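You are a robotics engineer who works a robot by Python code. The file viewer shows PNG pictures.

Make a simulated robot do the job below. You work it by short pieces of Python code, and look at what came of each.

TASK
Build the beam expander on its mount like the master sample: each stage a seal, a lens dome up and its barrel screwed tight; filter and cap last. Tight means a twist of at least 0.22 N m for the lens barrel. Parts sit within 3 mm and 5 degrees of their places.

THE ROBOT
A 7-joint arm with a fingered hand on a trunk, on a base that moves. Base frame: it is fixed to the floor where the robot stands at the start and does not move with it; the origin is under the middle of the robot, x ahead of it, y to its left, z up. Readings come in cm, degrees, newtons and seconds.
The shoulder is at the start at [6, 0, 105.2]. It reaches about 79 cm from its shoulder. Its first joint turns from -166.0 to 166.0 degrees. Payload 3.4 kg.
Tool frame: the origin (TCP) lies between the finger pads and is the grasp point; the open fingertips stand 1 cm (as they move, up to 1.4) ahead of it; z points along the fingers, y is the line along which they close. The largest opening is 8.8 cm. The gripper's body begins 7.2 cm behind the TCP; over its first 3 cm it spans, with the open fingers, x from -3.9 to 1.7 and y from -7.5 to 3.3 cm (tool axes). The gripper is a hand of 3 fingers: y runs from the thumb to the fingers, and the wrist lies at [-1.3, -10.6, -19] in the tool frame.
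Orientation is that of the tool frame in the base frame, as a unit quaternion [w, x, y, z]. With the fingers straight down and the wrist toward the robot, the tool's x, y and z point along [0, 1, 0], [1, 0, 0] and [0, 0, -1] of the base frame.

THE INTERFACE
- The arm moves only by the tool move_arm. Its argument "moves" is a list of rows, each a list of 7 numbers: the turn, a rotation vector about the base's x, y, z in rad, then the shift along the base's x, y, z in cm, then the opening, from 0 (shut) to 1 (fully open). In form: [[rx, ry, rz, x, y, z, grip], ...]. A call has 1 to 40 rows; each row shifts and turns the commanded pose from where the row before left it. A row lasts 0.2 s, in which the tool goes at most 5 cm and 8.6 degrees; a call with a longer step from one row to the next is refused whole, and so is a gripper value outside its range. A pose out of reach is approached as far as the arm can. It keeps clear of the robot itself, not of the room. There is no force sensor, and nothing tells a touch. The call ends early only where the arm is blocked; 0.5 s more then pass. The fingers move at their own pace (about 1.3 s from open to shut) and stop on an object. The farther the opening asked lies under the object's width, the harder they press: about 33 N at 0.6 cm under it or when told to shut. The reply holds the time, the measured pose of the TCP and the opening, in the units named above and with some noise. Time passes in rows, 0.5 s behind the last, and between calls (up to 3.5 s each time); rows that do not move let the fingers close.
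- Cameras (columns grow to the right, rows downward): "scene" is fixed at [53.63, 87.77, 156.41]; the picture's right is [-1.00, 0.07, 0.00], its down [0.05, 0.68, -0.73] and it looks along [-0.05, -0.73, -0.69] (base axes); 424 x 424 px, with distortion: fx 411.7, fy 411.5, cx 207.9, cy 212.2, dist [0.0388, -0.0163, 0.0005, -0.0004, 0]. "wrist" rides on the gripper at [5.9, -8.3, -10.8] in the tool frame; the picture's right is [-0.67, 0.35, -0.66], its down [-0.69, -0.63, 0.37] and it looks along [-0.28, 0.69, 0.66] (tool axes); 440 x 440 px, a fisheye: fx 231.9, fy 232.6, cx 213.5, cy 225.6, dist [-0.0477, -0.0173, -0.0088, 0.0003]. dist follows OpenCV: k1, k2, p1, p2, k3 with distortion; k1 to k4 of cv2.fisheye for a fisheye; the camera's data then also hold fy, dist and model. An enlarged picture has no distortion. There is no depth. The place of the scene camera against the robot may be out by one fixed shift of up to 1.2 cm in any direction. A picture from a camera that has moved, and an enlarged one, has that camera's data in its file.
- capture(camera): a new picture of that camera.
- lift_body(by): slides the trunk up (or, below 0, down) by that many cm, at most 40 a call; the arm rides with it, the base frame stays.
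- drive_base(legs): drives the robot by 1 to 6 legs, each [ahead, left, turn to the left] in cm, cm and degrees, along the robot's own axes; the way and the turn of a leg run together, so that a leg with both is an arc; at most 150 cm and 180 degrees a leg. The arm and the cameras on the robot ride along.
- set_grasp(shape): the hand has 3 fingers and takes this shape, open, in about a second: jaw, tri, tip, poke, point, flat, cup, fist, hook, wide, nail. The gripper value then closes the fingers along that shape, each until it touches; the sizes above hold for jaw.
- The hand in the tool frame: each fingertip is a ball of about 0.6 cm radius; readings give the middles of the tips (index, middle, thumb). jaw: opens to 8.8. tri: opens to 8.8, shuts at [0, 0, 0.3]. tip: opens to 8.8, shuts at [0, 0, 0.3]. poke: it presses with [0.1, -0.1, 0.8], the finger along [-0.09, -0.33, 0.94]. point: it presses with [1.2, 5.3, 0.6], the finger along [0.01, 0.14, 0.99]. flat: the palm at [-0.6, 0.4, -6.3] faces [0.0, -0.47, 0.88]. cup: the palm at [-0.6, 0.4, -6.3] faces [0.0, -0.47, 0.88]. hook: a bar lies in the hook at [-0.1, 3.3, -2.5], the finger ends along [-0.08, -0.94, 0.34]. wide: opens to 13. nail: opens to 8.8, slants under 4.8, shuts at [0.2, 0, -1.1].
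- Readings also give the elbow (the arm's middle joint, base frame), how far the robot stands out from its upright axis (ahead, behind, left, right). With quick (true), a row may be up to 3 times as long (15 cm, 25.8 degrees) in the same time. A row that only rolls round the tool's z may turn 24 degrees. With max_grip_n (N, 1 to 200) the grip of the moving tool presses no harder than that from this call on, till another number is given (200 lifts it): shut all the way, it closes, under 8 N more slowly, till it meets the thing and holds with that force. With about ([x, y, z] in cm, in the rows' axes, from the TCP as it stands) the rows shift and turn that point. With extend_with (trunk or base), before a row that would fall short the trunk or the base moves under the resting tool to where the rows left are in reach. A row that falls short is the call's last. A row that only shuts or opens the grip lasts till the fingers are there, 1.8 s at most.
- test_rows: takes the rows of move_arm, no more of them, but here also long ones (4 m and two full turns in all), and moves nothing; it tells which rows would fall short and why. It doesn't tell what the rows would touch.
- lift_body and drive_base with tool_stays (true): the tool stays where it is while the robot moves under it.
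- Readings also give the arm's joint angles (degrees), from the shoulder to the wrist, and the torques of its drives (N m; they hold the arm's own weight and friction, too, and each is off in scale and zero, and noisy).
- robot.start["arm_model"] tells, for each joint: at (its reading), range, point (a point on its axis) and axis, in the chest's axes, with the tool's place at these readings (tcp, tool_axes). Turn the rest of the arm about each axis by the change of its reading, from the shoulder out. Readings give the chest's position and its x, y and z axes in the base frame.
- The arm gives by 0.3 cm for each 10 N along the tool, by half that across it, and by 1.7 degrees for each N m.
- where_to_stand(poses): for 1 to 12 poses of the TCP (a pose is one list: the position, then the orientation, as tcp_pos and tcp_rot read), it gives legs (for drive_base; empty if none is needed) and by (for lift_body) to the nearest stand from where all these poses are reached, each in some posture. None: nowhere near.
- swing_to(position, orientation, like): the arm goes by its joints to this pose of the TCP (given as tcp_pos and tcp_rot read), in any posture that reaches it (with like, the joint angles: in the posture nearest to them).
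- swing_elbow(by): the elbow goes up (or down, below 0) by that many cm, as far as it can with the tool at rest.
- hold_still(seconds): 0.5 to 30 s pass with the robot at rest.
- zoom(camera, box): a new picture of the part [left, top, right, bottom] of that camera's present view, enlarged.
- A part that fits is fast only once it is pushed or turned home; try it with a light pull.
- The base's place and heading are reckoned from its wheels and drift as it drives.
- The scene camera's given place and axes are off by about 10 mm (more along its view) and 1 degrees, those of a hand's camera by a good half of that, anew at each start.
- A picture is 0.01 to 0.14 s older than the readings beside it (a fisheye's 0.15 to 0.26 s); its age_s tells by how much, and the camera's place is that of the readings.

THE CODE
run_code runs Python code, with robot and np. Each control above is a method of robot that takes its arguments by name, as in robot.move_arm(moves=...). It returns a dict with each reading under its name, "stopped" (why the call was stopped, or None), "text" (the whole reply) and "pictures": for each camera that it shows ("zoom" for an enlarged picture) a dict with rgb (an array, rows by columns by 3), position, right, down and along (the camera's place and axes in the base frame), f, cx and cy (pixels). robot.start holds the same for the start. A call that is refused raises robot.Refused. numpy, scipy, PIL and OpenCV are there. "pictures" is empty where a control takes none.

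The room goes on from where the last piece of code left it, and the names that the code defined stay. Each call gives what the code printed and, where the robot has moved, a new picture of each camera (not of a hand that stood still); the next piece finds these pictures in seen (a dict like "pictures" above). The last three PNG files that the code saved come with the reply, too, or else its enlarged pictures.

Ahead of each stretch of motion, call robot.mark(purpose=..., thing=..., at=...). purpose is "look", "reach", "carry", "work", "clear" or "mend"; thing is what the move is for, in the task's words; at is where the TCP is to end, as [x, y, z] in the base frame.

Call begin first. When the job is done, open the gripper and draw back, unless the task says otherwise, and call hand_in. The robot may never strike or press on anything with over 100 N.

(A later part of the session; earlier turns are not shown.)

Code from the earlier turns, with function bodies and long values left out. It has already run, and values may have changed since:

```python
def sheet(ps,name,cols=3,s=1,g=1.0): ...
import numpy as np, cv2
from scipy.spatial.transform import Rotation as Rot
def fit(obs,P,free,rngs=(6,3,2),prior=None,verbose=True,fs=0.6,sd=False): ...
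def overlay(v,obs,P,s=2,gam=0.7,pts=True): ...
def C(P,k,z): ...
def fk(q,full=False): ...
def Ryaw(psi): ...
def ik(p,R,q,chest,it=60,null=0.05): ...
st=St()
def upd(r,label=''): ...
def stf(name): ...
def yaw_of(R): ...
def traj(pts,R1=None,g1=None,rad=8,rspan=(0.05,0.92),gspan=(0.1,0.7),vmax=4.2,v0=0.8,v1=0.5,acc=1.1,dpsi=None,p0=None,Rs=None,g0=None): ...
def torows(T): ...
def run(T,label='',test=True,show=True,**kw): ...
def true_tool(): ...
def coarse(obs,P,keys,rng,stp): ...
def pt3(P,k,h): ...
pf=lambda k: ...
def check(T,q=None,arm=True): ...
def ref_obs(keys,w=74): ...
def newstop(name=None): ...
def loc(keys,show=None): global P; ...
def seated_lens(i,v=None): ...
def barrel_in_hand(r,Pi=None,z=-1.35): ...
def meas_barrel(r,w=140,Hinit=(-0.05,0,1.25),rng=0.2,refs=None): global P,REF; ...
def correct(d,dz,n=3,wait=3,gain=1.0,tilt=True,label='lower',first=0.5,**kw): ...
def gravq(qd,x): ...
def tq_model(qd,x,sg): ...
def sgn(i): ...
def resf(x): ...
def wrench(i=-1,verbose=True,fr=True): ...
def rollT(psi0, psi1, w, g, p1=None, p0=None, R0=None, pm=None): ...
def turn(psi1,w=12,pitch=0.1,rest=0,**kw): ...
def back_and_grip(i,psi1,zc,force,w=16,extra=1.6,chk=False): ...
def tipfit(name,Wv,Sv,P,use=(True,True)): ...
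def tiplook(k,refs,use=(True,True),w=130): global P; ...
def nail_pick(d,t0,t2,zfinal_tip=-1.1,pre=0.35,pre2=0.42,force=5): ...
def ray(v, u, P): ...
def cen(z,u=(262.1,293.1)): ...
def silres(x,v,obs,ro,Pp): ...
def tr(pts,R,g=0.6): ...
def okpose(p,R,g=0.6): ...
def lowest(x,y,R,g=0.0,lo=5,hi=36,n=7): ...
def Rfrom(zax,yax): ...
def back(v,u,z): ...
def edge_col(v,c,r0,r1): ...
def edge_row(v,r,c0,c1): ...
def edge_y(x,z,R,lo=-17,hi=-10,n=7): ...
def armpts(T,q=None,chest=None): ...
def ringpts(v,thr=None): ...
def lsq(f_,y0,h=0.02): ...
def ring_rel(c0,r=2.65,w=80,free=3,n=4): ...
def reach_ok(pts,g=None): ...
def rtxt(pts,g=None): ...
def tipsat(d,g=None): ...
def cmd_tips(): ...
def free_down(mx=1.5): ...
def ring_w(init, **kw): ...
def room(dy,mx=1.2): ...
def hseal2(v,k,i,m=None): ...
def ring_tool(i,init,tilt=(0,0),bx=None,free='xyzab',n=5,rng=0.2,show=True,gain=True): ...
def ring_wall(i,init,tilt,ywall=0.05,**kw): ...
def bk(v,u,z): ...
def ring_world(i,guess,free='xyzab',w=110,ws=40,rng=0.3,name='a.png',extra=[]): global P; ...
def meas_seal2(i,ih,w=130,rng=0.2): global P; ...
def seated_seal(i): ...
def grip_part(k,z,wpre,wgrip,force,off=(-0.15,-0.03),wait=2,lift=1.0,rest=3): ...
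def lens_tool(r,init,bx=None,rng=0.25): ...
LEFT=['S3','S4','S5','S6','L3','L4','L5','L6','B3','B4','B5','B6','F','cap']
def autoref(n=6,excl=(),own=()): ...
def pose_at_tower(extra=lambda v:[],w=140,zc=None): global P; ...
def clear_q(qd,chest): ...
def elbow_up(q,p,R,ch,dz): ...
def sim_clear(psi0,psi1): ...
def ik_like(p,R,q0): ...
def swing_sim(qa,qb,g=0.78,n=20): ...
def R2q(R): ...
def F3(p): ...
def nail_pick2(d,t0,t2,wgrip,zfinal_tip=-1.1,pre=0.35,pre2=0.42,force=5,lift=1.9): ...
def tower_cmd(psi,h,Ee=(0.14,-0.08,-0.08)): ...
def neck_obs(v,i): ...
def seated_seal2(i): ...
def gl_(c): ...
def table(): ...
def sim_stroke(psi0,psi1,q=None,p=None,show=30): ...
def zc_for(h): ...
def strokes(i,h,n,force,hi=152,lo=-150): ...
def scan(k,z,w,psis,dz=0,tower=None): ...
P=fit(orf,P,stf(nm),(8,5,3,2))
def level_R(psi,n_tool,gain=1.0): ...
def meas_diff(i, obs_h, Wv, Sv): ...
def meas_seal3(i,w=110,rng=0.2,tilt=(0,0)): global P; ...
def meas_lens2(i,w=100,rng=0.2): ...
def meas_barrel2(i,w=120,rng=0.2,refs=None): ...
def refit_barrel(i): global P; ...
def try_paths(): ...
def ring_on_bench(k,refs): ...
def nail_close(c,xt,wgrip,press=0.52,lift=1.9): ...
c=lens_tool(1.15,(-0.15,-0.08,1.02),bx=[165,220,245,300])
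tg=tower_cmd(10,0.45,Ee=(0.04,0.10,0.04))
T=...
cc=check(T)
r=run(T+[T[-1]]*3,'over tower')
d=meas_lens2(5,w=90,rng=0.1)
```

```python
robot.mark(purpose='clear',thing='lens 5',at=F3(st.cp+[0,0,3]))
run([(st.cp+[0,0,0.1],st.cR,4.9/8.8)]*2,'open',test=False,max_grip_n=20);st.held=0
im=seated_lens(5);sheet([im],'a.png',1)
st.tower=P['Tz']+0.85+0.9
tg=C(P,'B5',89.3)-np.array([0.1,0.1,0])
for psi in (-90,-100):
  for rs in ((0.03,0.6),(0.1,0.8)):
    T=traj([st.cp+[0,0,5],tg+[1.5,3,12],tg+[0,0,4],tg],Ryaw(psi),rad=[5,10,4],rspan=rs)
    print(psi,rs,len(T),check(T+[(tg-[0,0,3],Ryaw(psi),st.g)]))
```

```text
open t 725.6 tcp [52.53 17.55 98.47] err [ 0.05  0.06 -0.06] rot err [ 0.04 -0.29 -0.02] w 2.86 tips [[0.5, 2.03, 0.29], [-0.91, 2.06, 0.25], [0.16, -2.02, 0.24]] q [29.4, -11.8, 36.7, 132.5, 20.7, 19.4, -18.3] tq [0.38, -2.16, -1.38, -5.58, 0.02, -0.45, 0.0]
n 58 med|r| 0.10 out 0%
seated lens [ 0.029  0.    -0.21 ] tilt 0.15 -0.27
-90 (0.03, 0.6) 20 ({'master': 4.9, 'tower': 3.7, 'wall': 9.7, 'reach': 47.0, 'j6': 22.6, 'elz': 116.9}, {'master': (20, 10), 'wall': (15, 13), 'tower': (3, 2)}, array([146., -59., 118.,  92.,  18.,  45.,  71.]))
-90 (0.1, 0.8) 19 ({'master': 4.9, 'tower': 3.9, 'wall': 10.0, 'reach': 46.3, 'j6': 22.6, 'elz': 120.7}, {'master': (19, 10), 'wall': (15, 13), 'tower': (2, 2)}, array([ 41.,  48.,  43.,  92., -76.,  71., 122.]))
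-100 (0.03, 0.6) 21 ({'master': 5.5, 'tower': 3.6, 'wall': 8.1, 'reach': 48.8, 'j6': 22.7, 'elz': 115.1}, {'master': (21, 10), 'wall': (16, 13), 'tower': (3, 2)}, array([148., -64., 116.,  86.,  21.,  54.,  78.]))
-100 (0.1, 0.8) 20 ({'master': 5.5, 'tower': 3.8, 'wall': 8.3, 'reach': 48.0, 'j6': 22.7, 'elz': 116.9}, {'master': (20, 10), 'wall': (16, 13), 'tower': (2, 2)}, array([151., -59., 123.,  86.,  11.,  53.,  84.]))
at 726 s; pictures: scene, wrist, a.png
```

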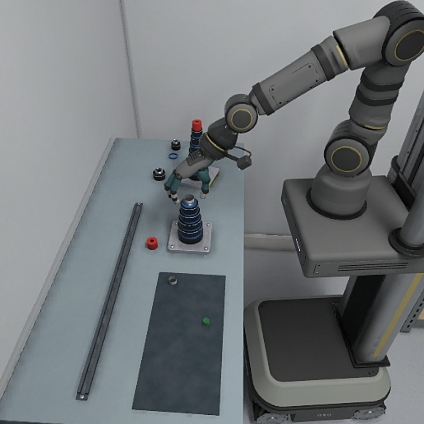

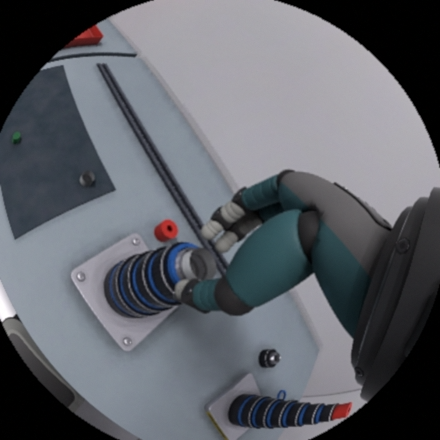

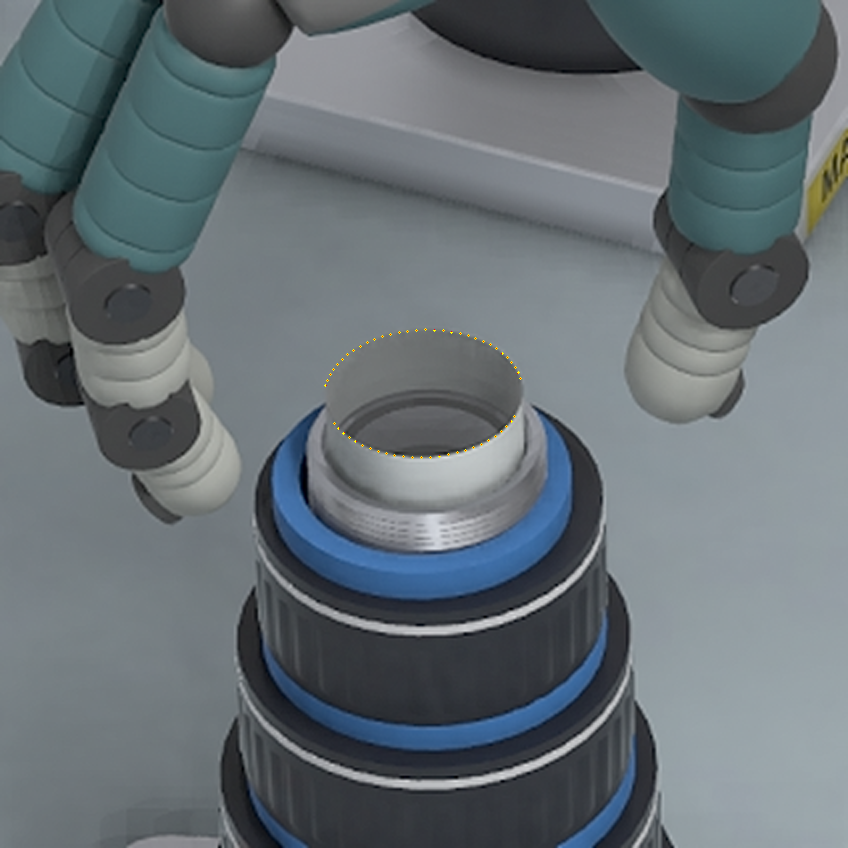

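```python
def swing_check(qa,qb,g,n=11):
    for t in np.linspace(0,1,n):
        q=qa+(qb-qa)*t;p,R,ax,pt=fk(q,True);p=p+st.chest
        res,who,_=check([(p,R,g)],q=q.copy())
        print(round(t,1),p.round(1),'tilt',round(np.degrees(np.arccos(min(1,-R[2,2])))),'yaw',round(yaw_of(R)),{k:res[k] for k in('master','tower','wall')})
pa=st.cp+[0,0,4];qa,_,_=ik(pa,st.cR,st.q,st.chest,30,null=0)
pb=C(P,'B5',91.0)+[0.3,0,0];qb,e,el=ik_like(pb,Ryaw(-90),[-5,35,-19,92,-34,55,104]);print(np.degrees(qa).round(0),np.degrees(qb).round(0),e,el)
swing_check(qa,qb,st.g)
```

```text
[ 29. -17.  35. 128.  21.  29. -18.] [  2.  35.  -9.  90. -39.  56. 103.] 7.455587814945878e-07 [ 32.716   8.694 124.548]
0.0 [ 52.5  17.5 102.5] tilt 2 yaw 10 {'master': 20.4, 'tower': 12.4, 'wall': 23.6}
0.1 [ 53.4  16.5 102.4] tilt 5 yaw 2 {'master': 19.0, 'tower': 12.3, 'wall': 22.3}
0.2 [ 54.5  15.  101.8] tilt 11 yaw -6 {'master': 17.4, 'tower': 2.7, 'wall': 21.0}
0.3 [ 55.6  13.2 100.8] tilt 15 yaw -15 {'master': 15.5, 'tower': 2.4, 'wall': 19.4}
0.4 [56.6 11.  99.5] tilt 19 yaw -25 {'master': 13.4, 'tower': 3.1, 'wall': 18.0}
0.5 [57.6  8.5 97.9] tilt 20 yaw -36 {'master': 11.3, 'tower': 5.1, 'wall': 16.8}
0.6 [58.5  5.7 96.2] tilt 20 yaw -48 {'master': 9.3, 'tower': 7.1, 'wall': 15.9}
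0.7 [59.3  2.5 94.4] tilt 18 yaw -60 {'master': 7.7, 'tower': 9.8, 'wall': 15.3}
0.8 [59.9 -0.8 92.9] tilt 14 yaw -71 {'master': 6.5, 'tower': 12.7, 'wall': 14.1}
0.9 [60.4 -4.3 91.7] tilt 8 yaw -81 {'master': 5.9, 'tower': 13.8, 'wall': 11.8}
1.0 [61.  -7.8 91. ] tilt 0 yaw -90 {'master': 5.8, 'tower': 14.0, 'wall': 9.9}
at 726 s; pictures: none, as the robot has not moved
```

```python
T=[(st.cp+[0,0,z],st.cR,st.g) for z in (0.7,2.3,4.0,5.0)]
run(T,'rise',test=False,show=False)
robot.mark(purpose='reach',thing='lens barrel 5',at=F3(C(P,'B5',86.33)))
pb=C(P,'B5',90.0)+[-0.05,-0.1,0]
def swing(pb,psi,like):
    qb,e,el=ik_like(pb,Ryaw(psi),like)
    r=robot.swing_to(position=[float(x) for x in pb],orientation=R2q(Ryaw(psi)),like=[float(x) for x in np.degrees(qb)]);upd(r,'swing');st.cp=np.array(pb,float);st.cR=Ryaw(psi);st.psi=psi
    print(r['time'],r['stopped'],st.p-st.cp,r['joint angles'],st.w,st.chest)
swing(pb,-90,[-5,35,-19,92,-34,55,104])
Vr,orf=loc(['B5','S6','B6'])
sheet([overlay(v,orf,P,1.1) for v in Vr.values()],'a.png',4)
```

```text
729.5 None [ 0.033 -0.085 -0.01 ] [1.5, 35.3, -10.4, 91.1, -38.4, 53.9, 103.3] 4.73 [  9.12  10.17 105.11]
n 76 med|r| 0.20 out 8%
tool [60.555 -7.543 89.979] true-cmd [-0.092  0.362 -0.021]
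at 729 s; pictures: scene, wrist, a.png
```

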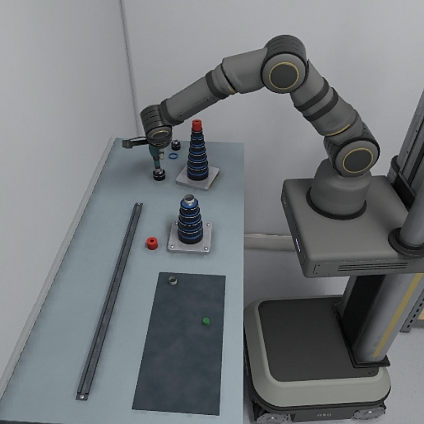

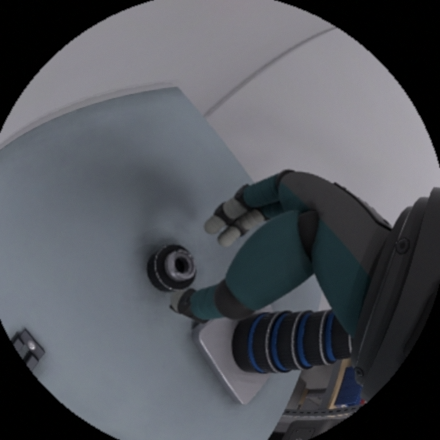

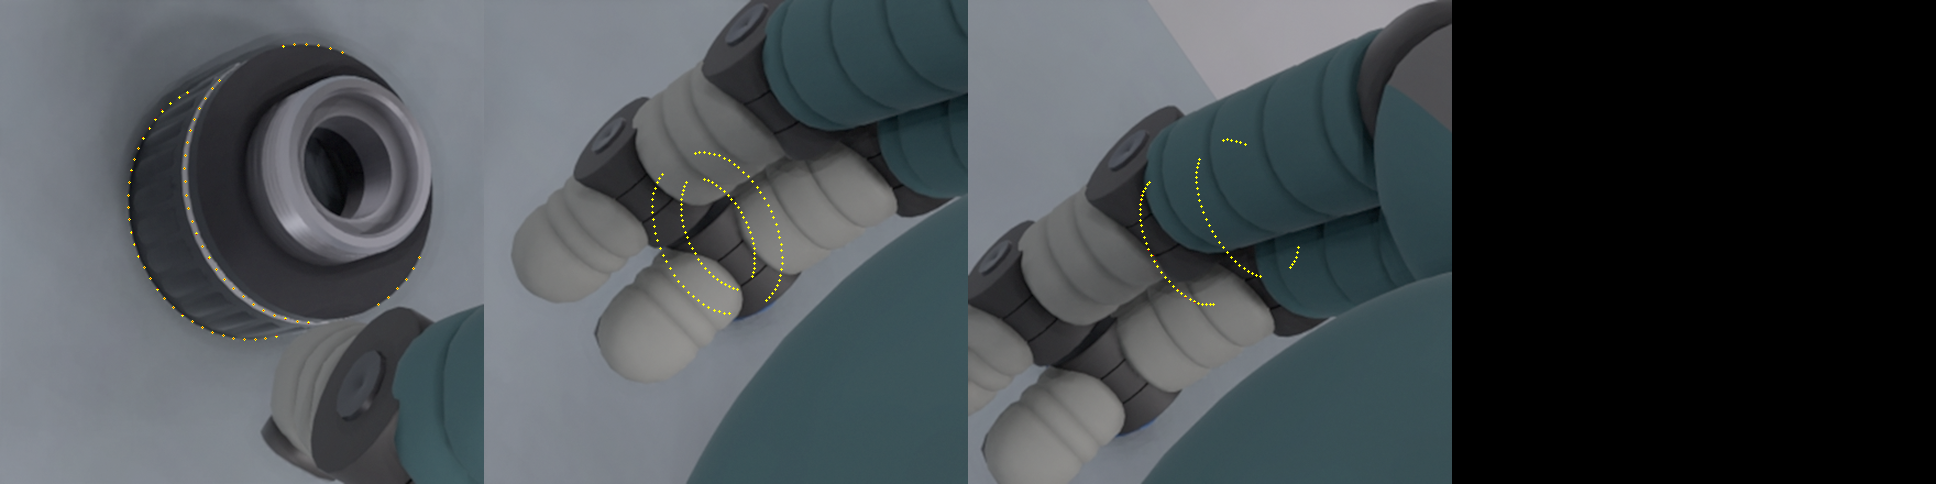

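```python
def loc1(keys):
    global P
    n=newstop();Vr,orf=ref_obs(keys);ks=stf(n)
    P=coarse(orf,P,ks[:3],0.2,0.1);P=fit(orf,P,ks[:3],(8,5,3,2),sd=True)
    print('tool',true_tool()[0],'true-cmd',true_tool()[0]-st.cp,'sd',P['_sd']);return Vr,orf
Vr,orf=loc1(['B5']);pT,RT=true_tool();print('barrel in tool',RT.T@(C(P,'B5',P['zt'])-pT),np.degrees(Rot.from_matrix(RT@st.cR.T).as_rotvec()))
sheet([overlay(v,orf,P,1.6) for v in Vr.values()],'a.png',1)
```

```text
n 68 med|r| 0.39 out 3%
tool [60.543 -7.488 89.984] true-cmd [-0.104  0.417 -0.016] sd {'n146_t0': 0.00788171577391488, 'n146_t1': 0.012203528736187415, 'n146_t2': 0.024923099679611455}
barrel in tool [0.154 0.334 4.924] [0.194 0.005 0.121]
at 729 s; pictures: a.png
```

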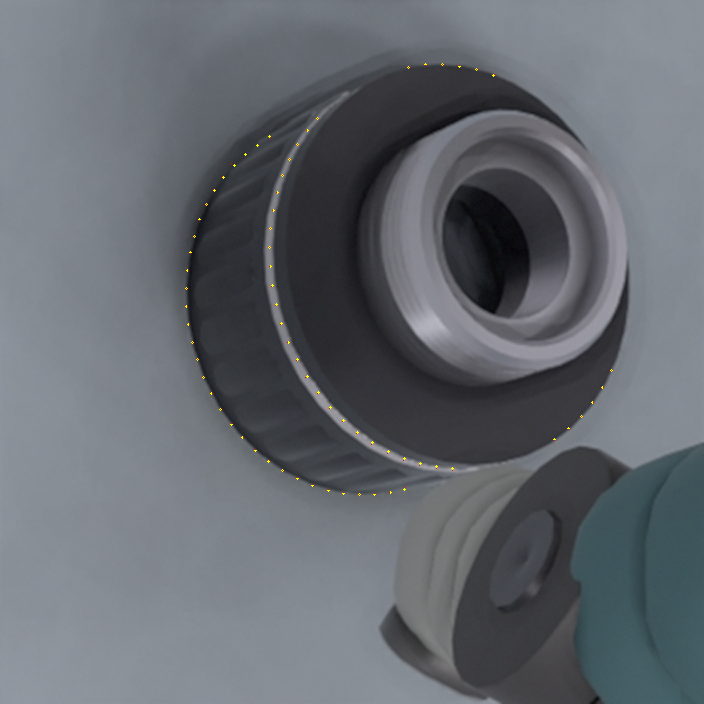

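```python
grip_part('B5',86.33,4.9,2.6,12,off=(-0.17,-0.05),wait=1,rest=1)
st.held=1.75;Pq=barrel_in_hand(1.75,z=-1.28)
st.inhand=np.array([Pq['Hx'],-Pq['Hy'],1.28]);LEFT.remove('B5')
def carry_opts():
    out={}
    for psi in (165,):
        tg=tower_cmd(psi,1.15,Ee=(0.04,0.13,0.03))
        for nm,pts,rs in (('a',[st.cp+[1,1,15],tg+[1,-2,3.5],tg+[0,0,2.5],tg],(0.3,0.97)),('b',[st.cp+[1,1,15],tg+[0,0,3.2],tg],(0.45,0.97)),('c',[st.cp+[2,3,15],tg+[0,0,3.2],tg],(0.35,0.95))):
            T=traj(pts,Ryaw(psi),rad=[10,4,3][:len(pts)-1],rspan=rs,dpsi=psi+90,v1=0.3)
            print(nm,len(T),check(T),robot.test_rows(moves=torows(T[:40]))['text'][:150]);out[nm]=T
    return out
TT=carry_opts()
```

```text
at [61.08 -8.43 86.42] w 4.73
grip B5 t 733.7 tcp [60.95 -8.26 87.33] err [-0.02  0.01 -0.02] rot err [0.23 0.   0.23] w 2.83 tips [[0.52, 1.98, 0.23], [-0.89, 2.2, 0.3], [0.02, -1.87, 0.21]] q [1.4, 39.1, -11.2, 90.5, -38.8, 50.9, 105.1] tq [0.41, -7.59, -1.66, -4.99, -0.48, 0.09, 0.0]
  in hand [-0.231  0.107 -1.28   0.753  0.026]
a 38 ({'master': 5.5, 'tower': 3.2, 'wall': 9.5, 'reach': 50.6, 'j6': 29.3, 'elz': 123.7}, {'master': (0, 10), 'wall': (2, 13), 'tower': (32, 14)}, array([   3.,   35.,   15.,   73.,    8.,  107., -154.])) every row is in reach
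fingertips at the last pose, as now bent (base frame): [[50.3, 17.1, 99.6], [50.5, 18.5, 99.6], [54.2, 16.6, 99.7]]
b 40 ({'master': 5.5, 'tower': 2.9, 'wall': 9.5, 'reach': 50.4, 'j6': 28.9, 'elz': 123.7}, {'master': (0, 10), 'wall': (2, 13), 'tower': (33, 14)}, array([  -9.,   34.,   -4.,   73.,   15.,  108., -160.])) every row is in reach
fingertips at the last pose, as now bent (base frame): [[50.3, 17.2, 99.7], [50.5, 18.6, 99.7], [54.2, 16.6, 99.8]]
c 39 ({'master': 5.6, 'tower': 3.0, 'wall': 9.1, 'reach': 50.8, 'j6': 29.2, 'elz': 123.6}, {'master': (0, 10), 'wall': (2, 13), 'tower': (33, 14)}, array([   3.,   35.,   15.,   73.,    8.,  107., -153.])) every row is in reach
fingertips at the last pose, as now bent (base frame): [[50.3, 17.2, 99.7], [50.5, 18.6, 99.7], [54.2, 16.6, 99.8]]
at 734 s; pictures: scene, wrist, 3751_zoom.png, 3752_zoom.png
```

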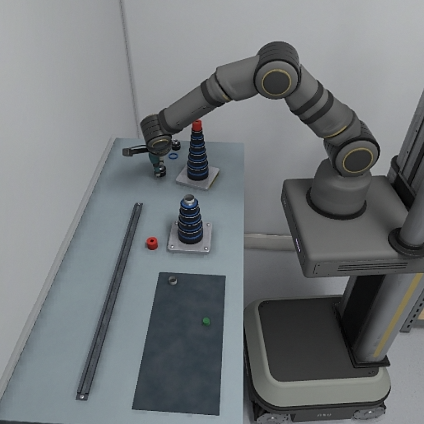

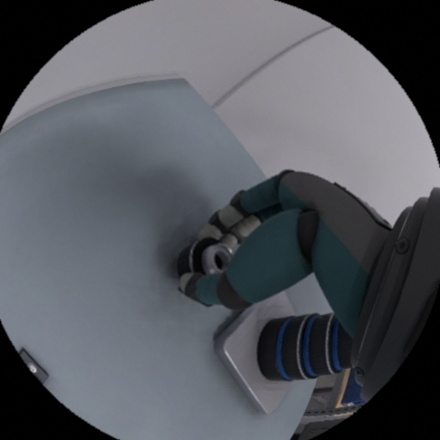

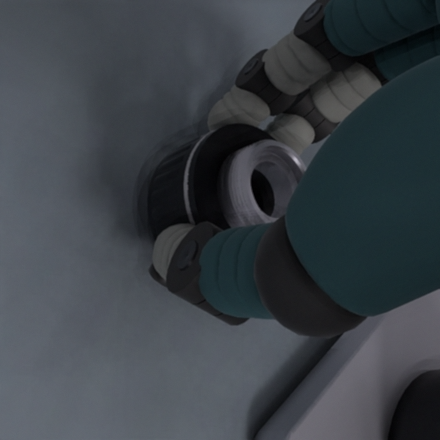

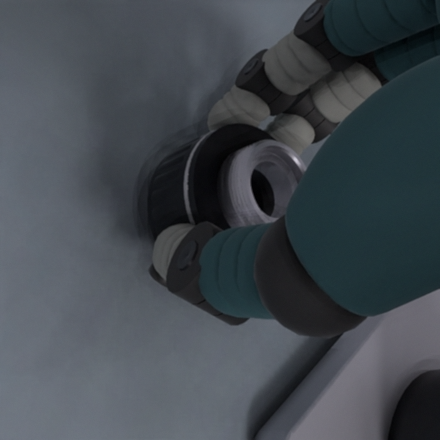

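```python
T=TT['a'];robot.mark(purpose='carry',thing='lens barrel 5',at=F3(T[-1][0]-[0,0,1.2]))
r=run(T+[T[-1]]*2,'over tower',test=False);assert not r['stopped']
st.psi=165;st.inhand=np.array([-0.23,0.05,1.28])
d=meas_barrel2(5,w=110,refs=['cap','L6','F']);d=refit_barrel(5)
```

```text
over tower t 742.3 tcp [52.26 17.12 99.97] err [-0.11  0.01 -0.  ] rot err [-0.16  0.02 -0.11] w 2.67 tips [[0.63, 1.75, 0.33], [-0.94, 2.3, 0.28], [0.07, -1.84, 0.17]] q [3.5, 34.7, 15.3, 73.2, 7.4, 106.5, -153.2] tq [0.49, -7.51, -0.11, -5.01, 0.11, 0.5, 0.0]
n 263 med|r| 0.18 out 1%
tool [52.348 17.273 99.918] true-cmd [-0.019  0.162 -0.056] tilt [-0.273  0.2   -0.183]
n 43 med|r| 0.80 out 26%
barrel bottom from neck top [-0.276 -0.097  1.273] tilt -4.68 -1.28 in tool [-0.056  0.068  1.071] sd [0.023, 0.019, 0.013, 0.633, 0.493]
top barrel as seen here [-0.     0.011 -0.018]
differential [-0.276 -0.107  1.291]
n 39 med|r| 0.68 out 21%
top barrel as seen here [-0.     0.011 -0.018]
refit [-0.127 -0.24   1.343] tilt -8.03 1.73 in tool [ 0.033 -0.11   1.018]
at 742 s; pictures: scene, wrist, a.png
```

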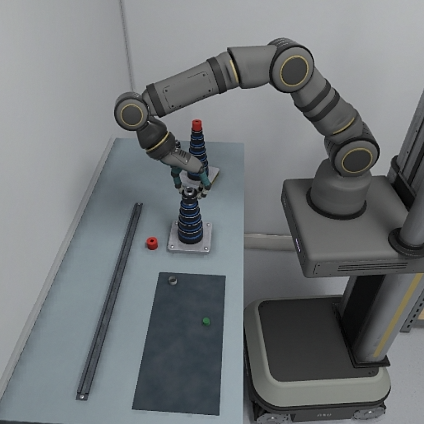

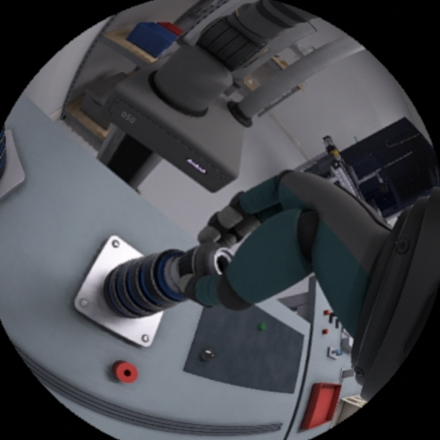

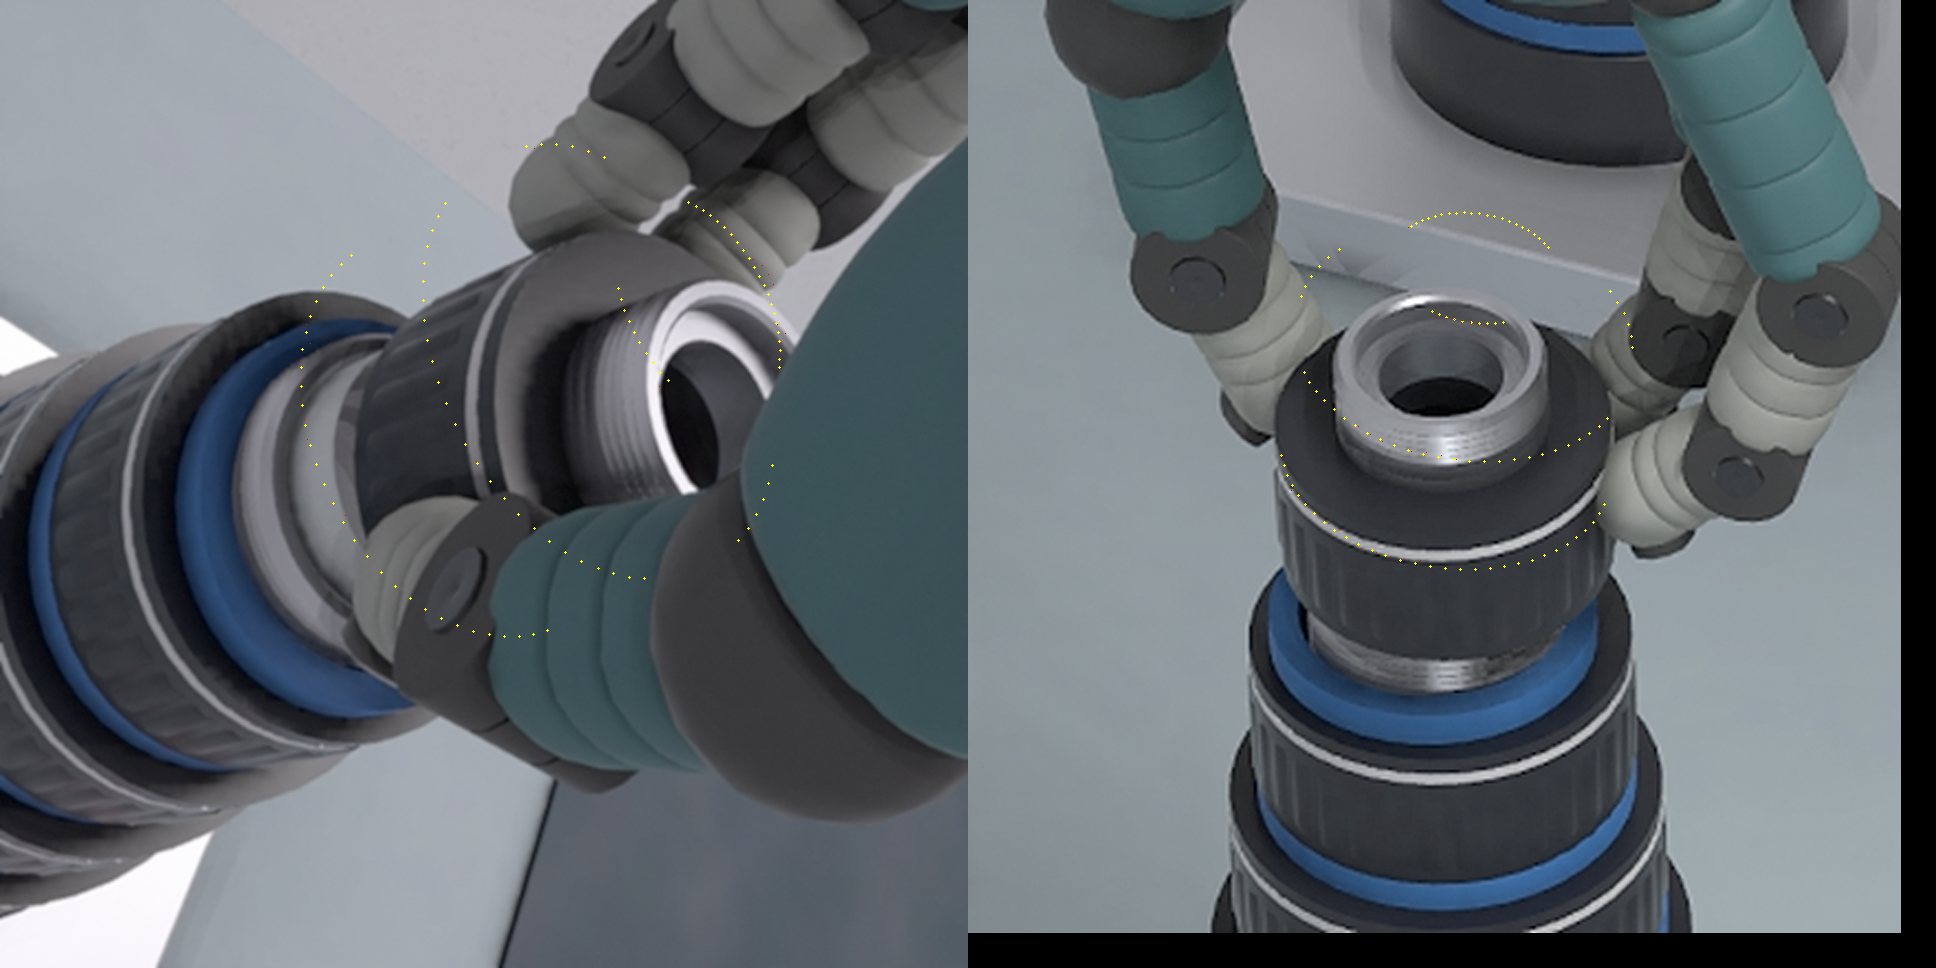

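```python
def wide_barrel(i,guesses):
    global P
    Wv,Sv,oh=meas_barrel.v;o=[x for x in oh[:-4]]+oh[-2:];best=None
    for gz in guesses:
        Q=dict(P);Q.update(Hx=P['Tx']+gz[0],Hy=P['Ty']+gz[1],Hz=P['Tz']+0.85+gz[2],Ha=0,Hb=0)
        Q=coarse(o,Q,['Hx','Hy','Hz'],0.3,0.06)
        Q=fit(o,Q,pf('H'),(12,8,5,3,2),sd=True);print(gz,(pt3(Q,'H',0)-pt3(Q,'T',0.85)).round(3),round(Q['Ha'],1),round(Q['Hb'],1),round(Q['_sd']['Hx'],3))
        if best is None or Q['_sd']['Hx']<best['_sd']['Hx']: best=Q
    P=best;return refit_barrel(i)
d=wide_barrel(5,[(-0.1,0.7,0.8),(-0.1,0.5,0.6),(-0.1,0.9,1.0)])
```

```text
n 107 med|r| 0.22 out 1%
(-0.1, 0.7, 0.8) [-0.11   0.633  0.848] 0.5 2.8 0.011
n 107 med|r| 0.22 out 1%
(-0.1, 0.5, 0.6) [-0.11   0.633  0.848] 0.5 2.8 0.011
n 107 med|r| 0.22 out 1%
(-0.1, 0.9, 1.0) [-0.11   0.633  0.848] 0.5 2.8 0.011
n 107 med|r| 0.22 out 1%
top barrel as seen here [-0.     0.011 -0.018]
refit [-0.11   0.622  0.866] tilt 0.46 2.79 in tool [-0.806  0.097  1.491]
at 742 s; pictures: a.png
```

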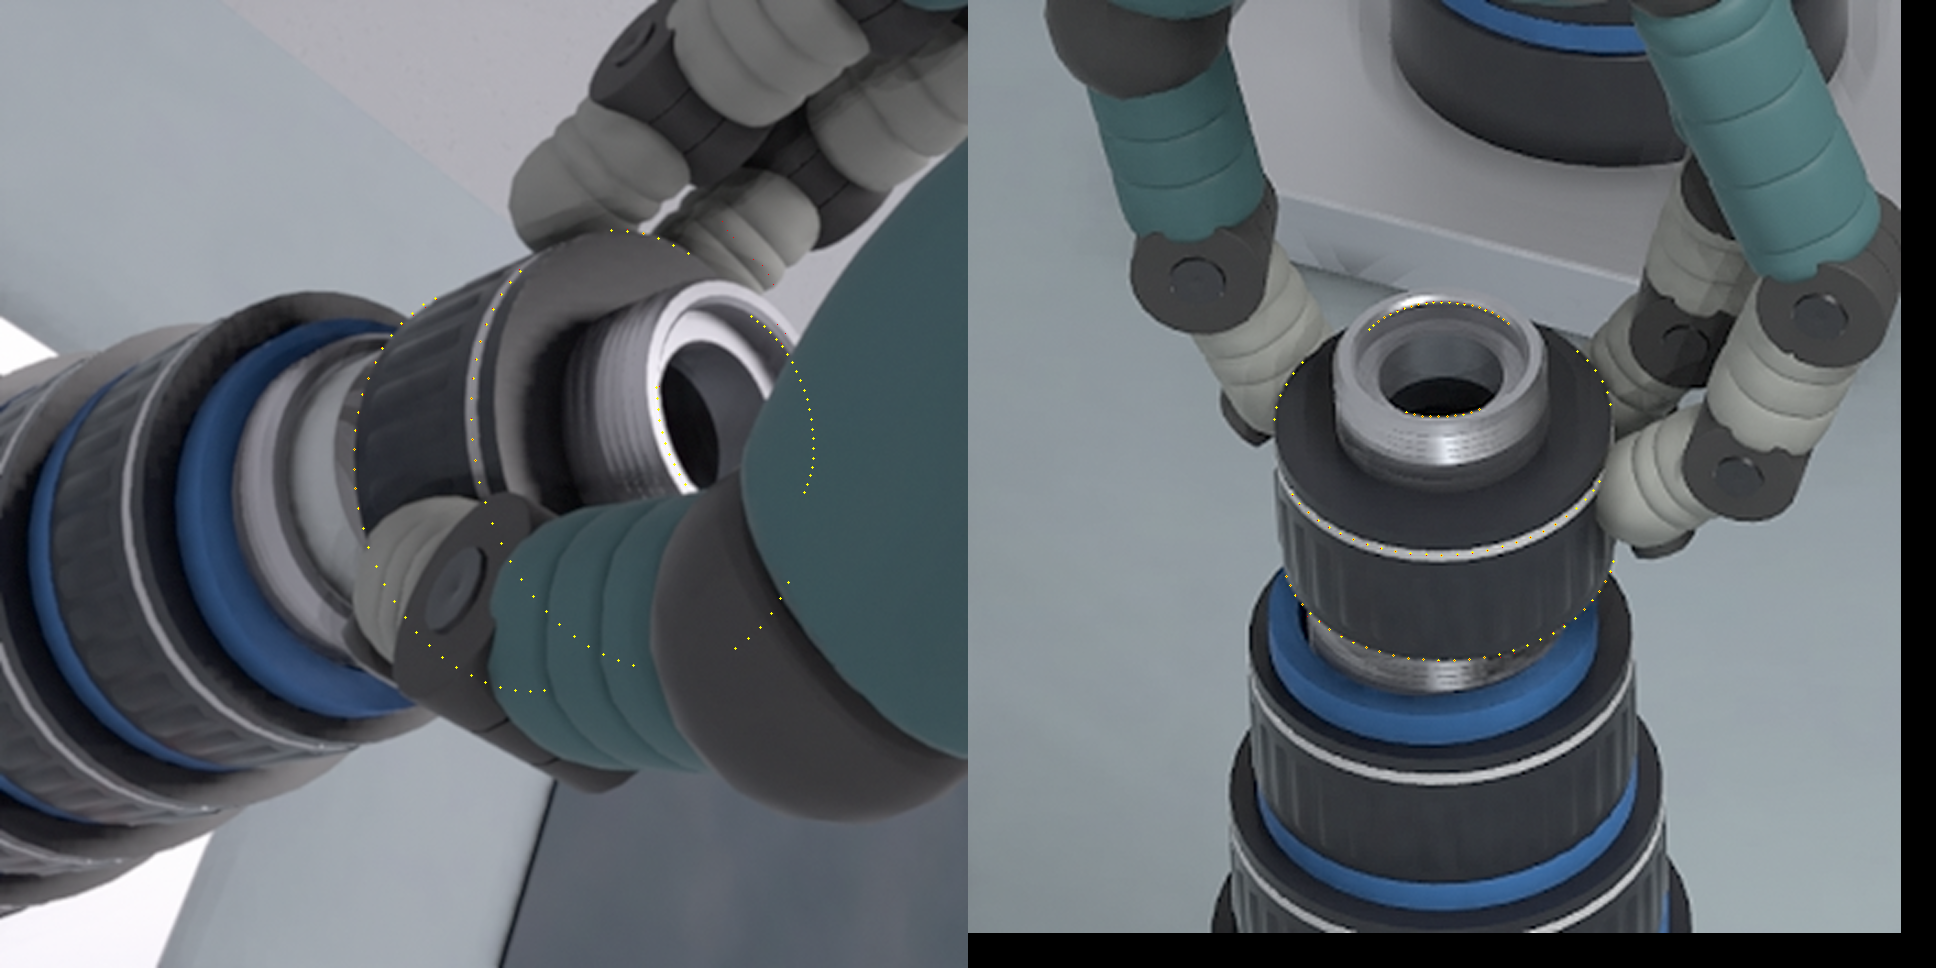

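```python
correct(d,0.12-d[2],n=4,wait=2,first=0.5,gain=0.9)
d=meas_barrel2(5,w=110,rng=0.3);d=refit_barrel(5)
```

```text
lower t 744.1 tcp [52.42 16.53 99.22] err [-0.05  0.11  0.03] rot err [-0.17  0.19 -0.11] w 2.79 tips [[0.49, 1.63, 0.28], [-0.88, 2.17, 0.43], [0.19, -1.72, 0.17]] q [5.4, 34.8, 15.4, 74.5, 8.3, 105.2, -156.0] tq [0.46, -7.46, -0.12, -5.05, 0.14, 0.48, 0.0]
n 262 med|r| 0.12 out 0%
tool [52.405 16.598 99.238] true-cmd [-0.061  0.173  0.045] tilt [-0.309  0.382 -0.172]
n 97 med|r| 0.29 out 3%
barrel bottom from neck top [ 0.048 -0.059  0.011] tilt 0.84 4.02 in tool [-0.746 -0.017  1.681] sd [0.01, 0.01, 0.008, 0.357, 0.292]
top barrel as seen here [-0.002  0.012 -0.016]
differential [ 0.05  -0.071  0.028]
n 98 med|r| 0.31 out 6%
top barrel as seen here [-0.002  0.012 -0.016]
refit [ 0.049 -0.081  0.019] tilt 0.85 4.0 in tool [-0.736 -0.019  1.689]
at 744 s; pictures: scene, wrist, a.png
```

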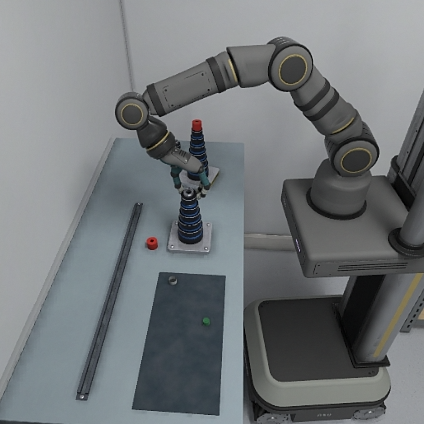

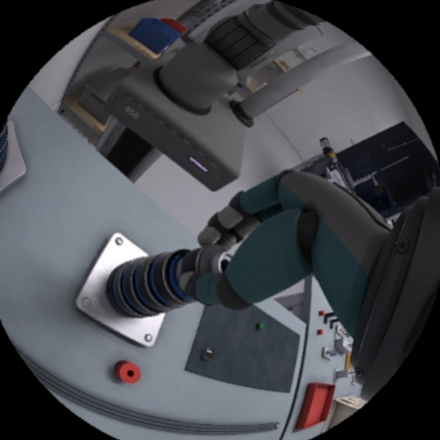

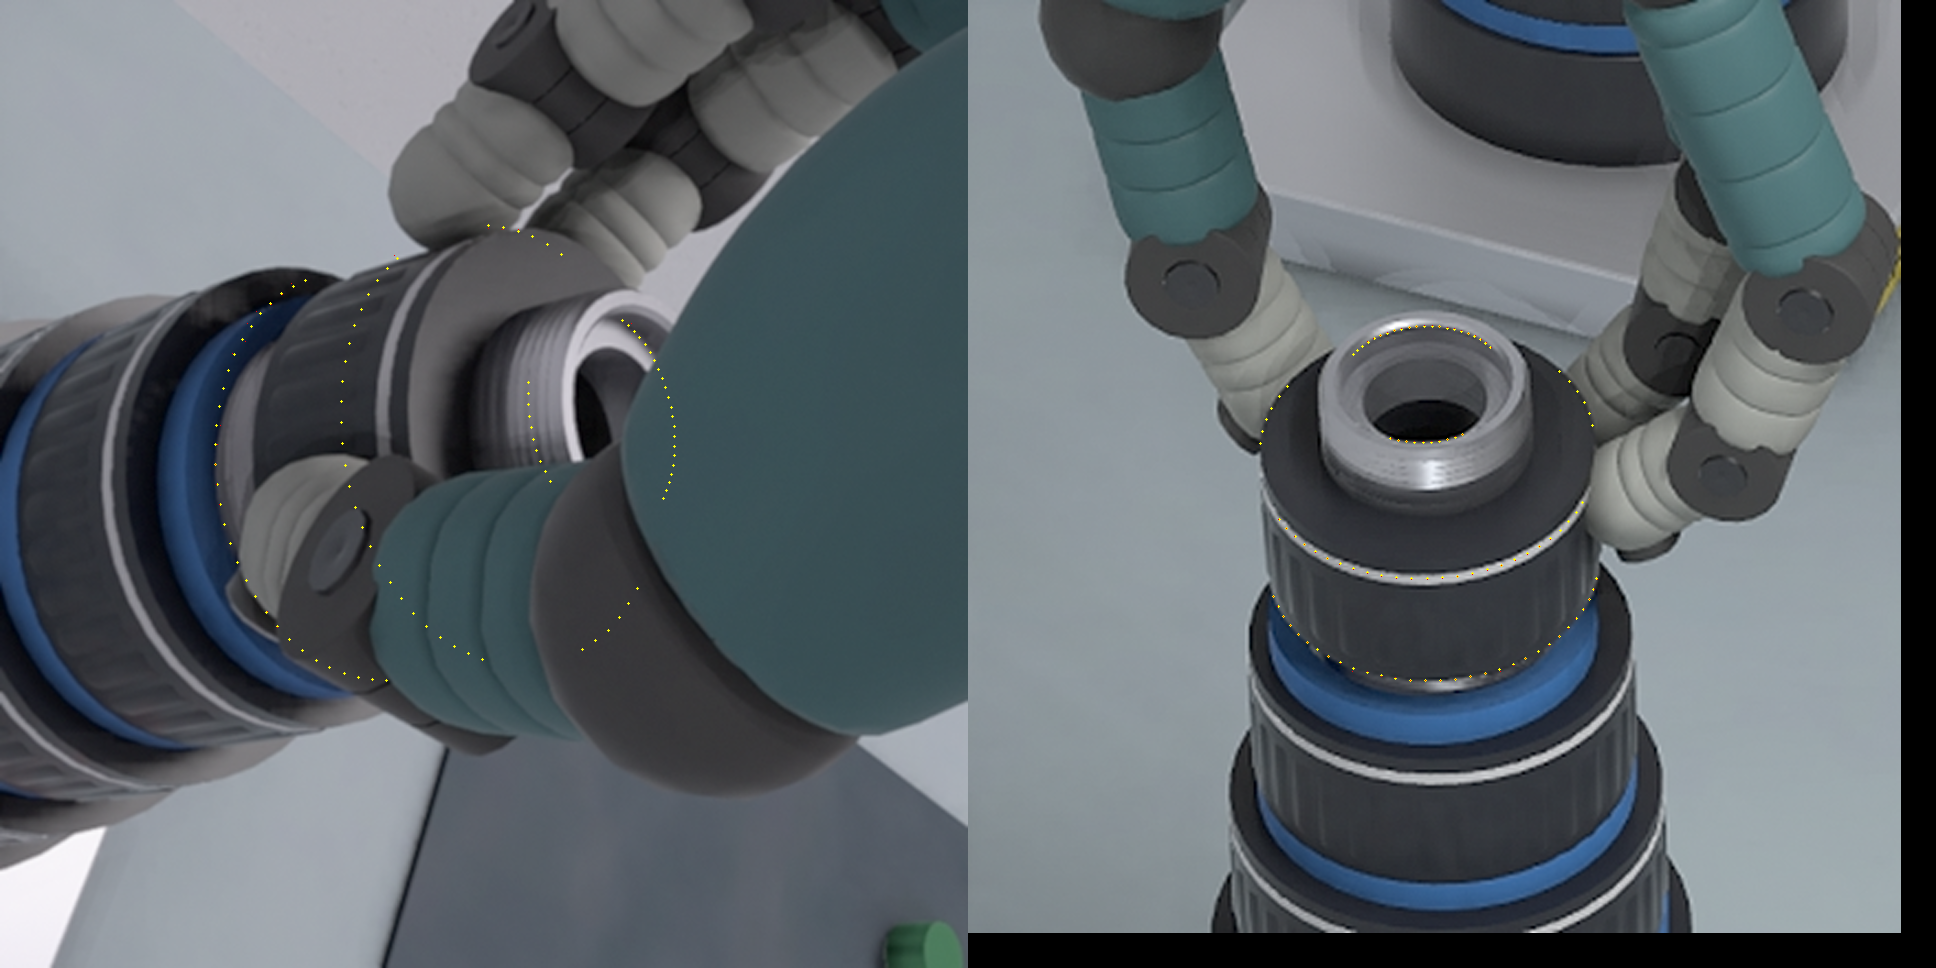

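```python
def wide_barrel(i,guesses,tilt=(0,0)):
    global P
    Wv,Sv,oh=meas_barrel.v;o=[x for x in oh[:-4]]+oh[-2:];best=None
    for gz in guesses:
        Q=dict(P);Q.update(Hx=P['Tx']+gz[0],Hy=P['Ty']+gz[1],Hz=P['Tz']+0.85+gz[2],Ha=tilt[0],Hb=tilt[1])
        Q=coarse(o,Q,['Hx','Hy','Hz'],0.12,0.04)
        Q=fit(o,Q,pf('H'),(12,8,5,3,2),sd=True);print(gz,(pt3(Q,'H',0)-pt3(Q,'T',0.85)).round(3),round(Q['Ha'],1),round(Q['Hb'],1),round(Q['_sd']['Hz'],4))
        if best is None or Q['_sd']['Hz']<best['_sd']['Hz']: best=Q
    P=best;return refit_barrel(i)
d=wide_barrel(5,[(0.05,0.12,0.2),(0.05,0.25,0.3)],tilt=(0.8,4));wrench()
```

```text
n 104 med|r| 0.12 out 3%
(0.05, 0.12, 0.2) [0.043 0.147 0.2  ] 1.0 4.4 0.0042
n 104 med|r| 0.12 out 3%
(0.05, 0.25, 0.3) [0.043 0.147 0.2  ] 1.0 4.4 0.0042
n 104 med|r| 0.12 out 3%
top barrel as seen here [-0.002  0.012 -0.016]
refit [0.045 0.135 0.217] tilt 0.96 4.43 in tool [-0.951  0.044  1.5  ]
237 lower excess [-0.04 -0.48  0.08 -0.45  0.03  0.04 -0.01] F [0.6 0.  1.3] M [-0.011  0.003  0.018] sd [0.51 0.31 0.44 0.06 0.08 0.05]
at 744 s; pictures: a.png
```

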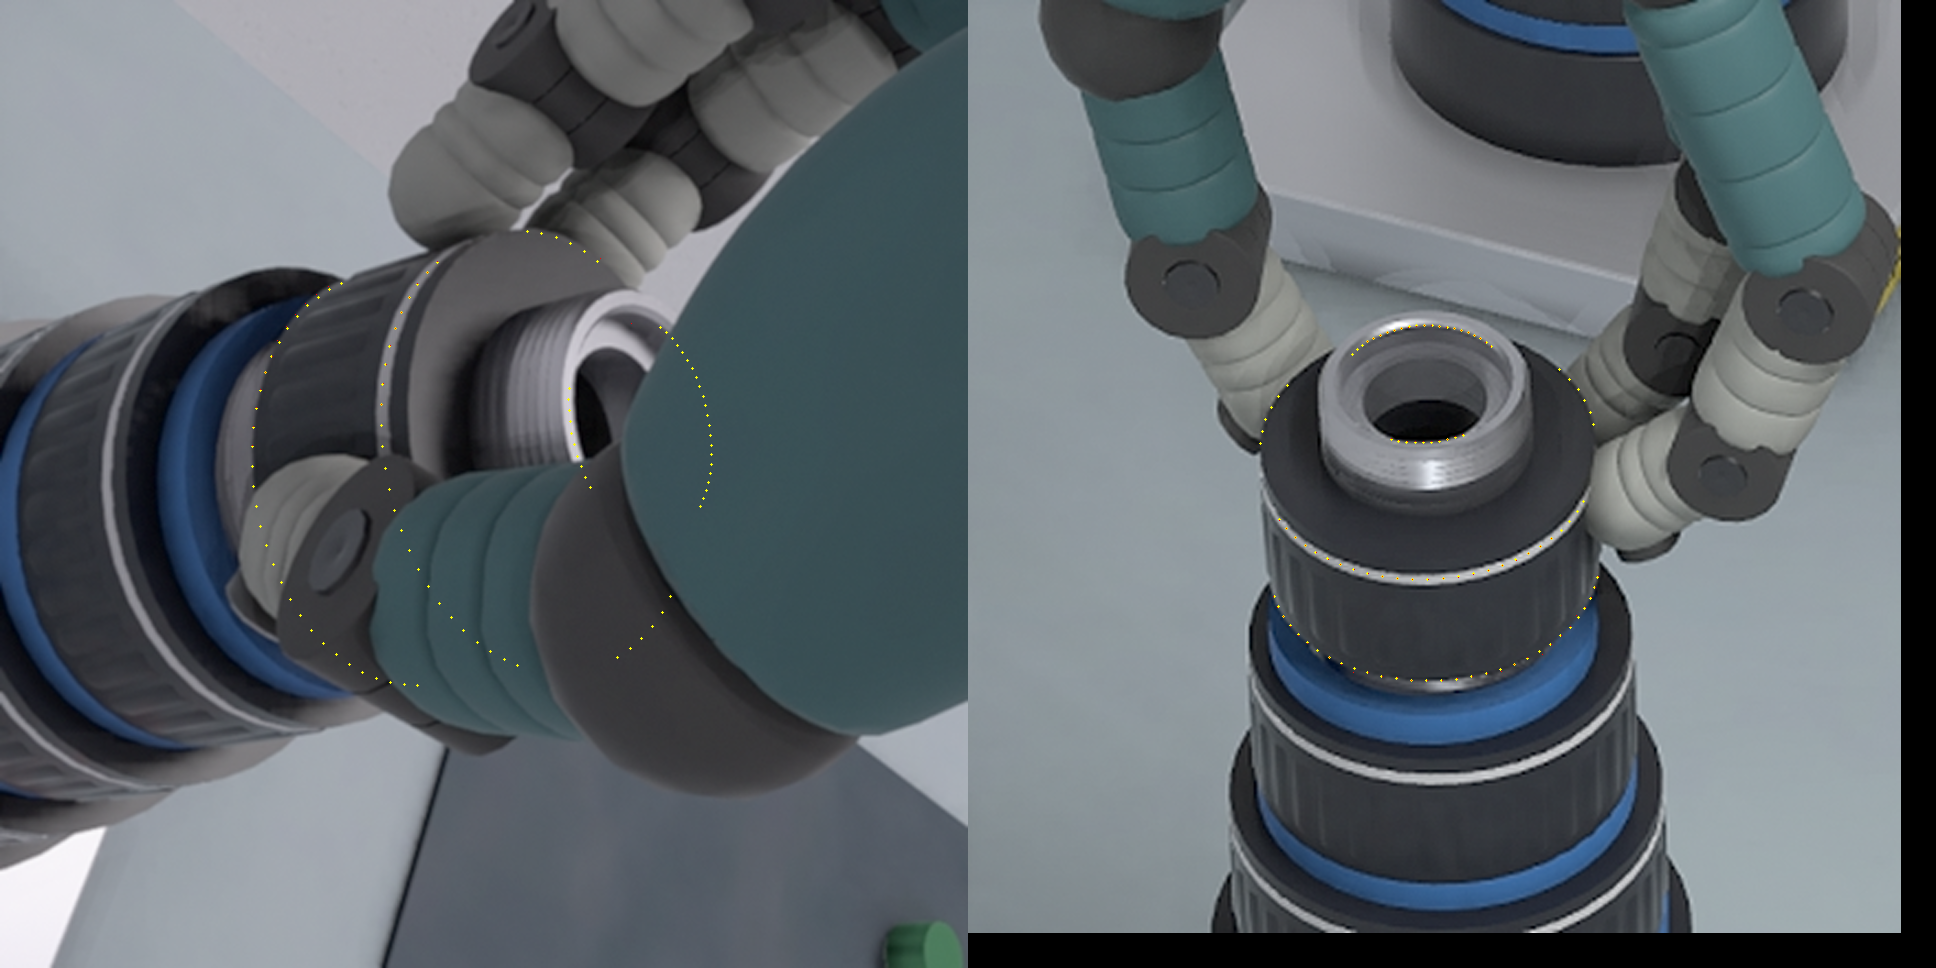

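```python
correct(d+np.array([0,0.03,0]),-0.16-d[2],n=3,wait=2,first=0.34,gain=1.0);wrench()
d=meas_barrel2(5,w=110,rng=0.1);d=wide_barrel(5,[(0,0,-0.1),(0,0.15,0.05)])
```

```text
lower t 745.4 tcp [52.23 16.08 98.91] err [-0.17 -0.07  0.17] rot err [-0.03 -0.1   0.01] w 2.52 tips [[0.56, 1.81, 0.32], [-1.04, 2.2, 0.39], [0.03, -1.8, 0.34]] q [8.3, 33.7, 16.0, 77.2, 10.5, 103.0, -160.3] tq [0.53, -6.96, -0.36, -4.87, 0.0, 0.19, 0.02]
238 lower excess [ 0.03 -0.01 -0.27 -0.31 -0.11 -0.25 -0.01] F [ 1.3 -0.4 -0.2] M [-0.004 -0.001 -0.007] sd [0.5  0.31 0.44 0.06 0.08 0.05]
n 263 med|r| 0.10 out 1%
tool [52.337 16.312 98.817] true-cmd [-0.059  0.166  0.081] tilt [-0.187  0.088 -0.079]
n 111 med|r| 0.18 out 5%
barrel bottom from neck top [ 0.004  0.013 -0.121] tilt 0.16 0.02 in tool [-0.989  0.055  1.493] sd [0.011, 0.009, 0.004, 0.347, 0.225]
top barrel as seen here [-0.     0.013 -0.016]
differential [ 0.004  0.    -0.105]
n 108 med|r| 0.15 out 3%
(0, 0, -0.1) [ 0.003  0.015 -0.122] 0.2 -0.1 0.0038
n 108 med|r| 0.15 out 3%
(0, 0.15, 0.05) [ 0.003  0.015 -0.122] 0.2 -0.1 0.0038
n 108 med|r| 0.15 out 3%
top barrel as seen here [-0.     0.013 -0.016]
refit [ 0.003  0.002 -0.106] tilt 0.22 -0.07 in tool [-0.991  0.057  1.494]
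at 745 s; pictures: scene, wrist, a.png
```

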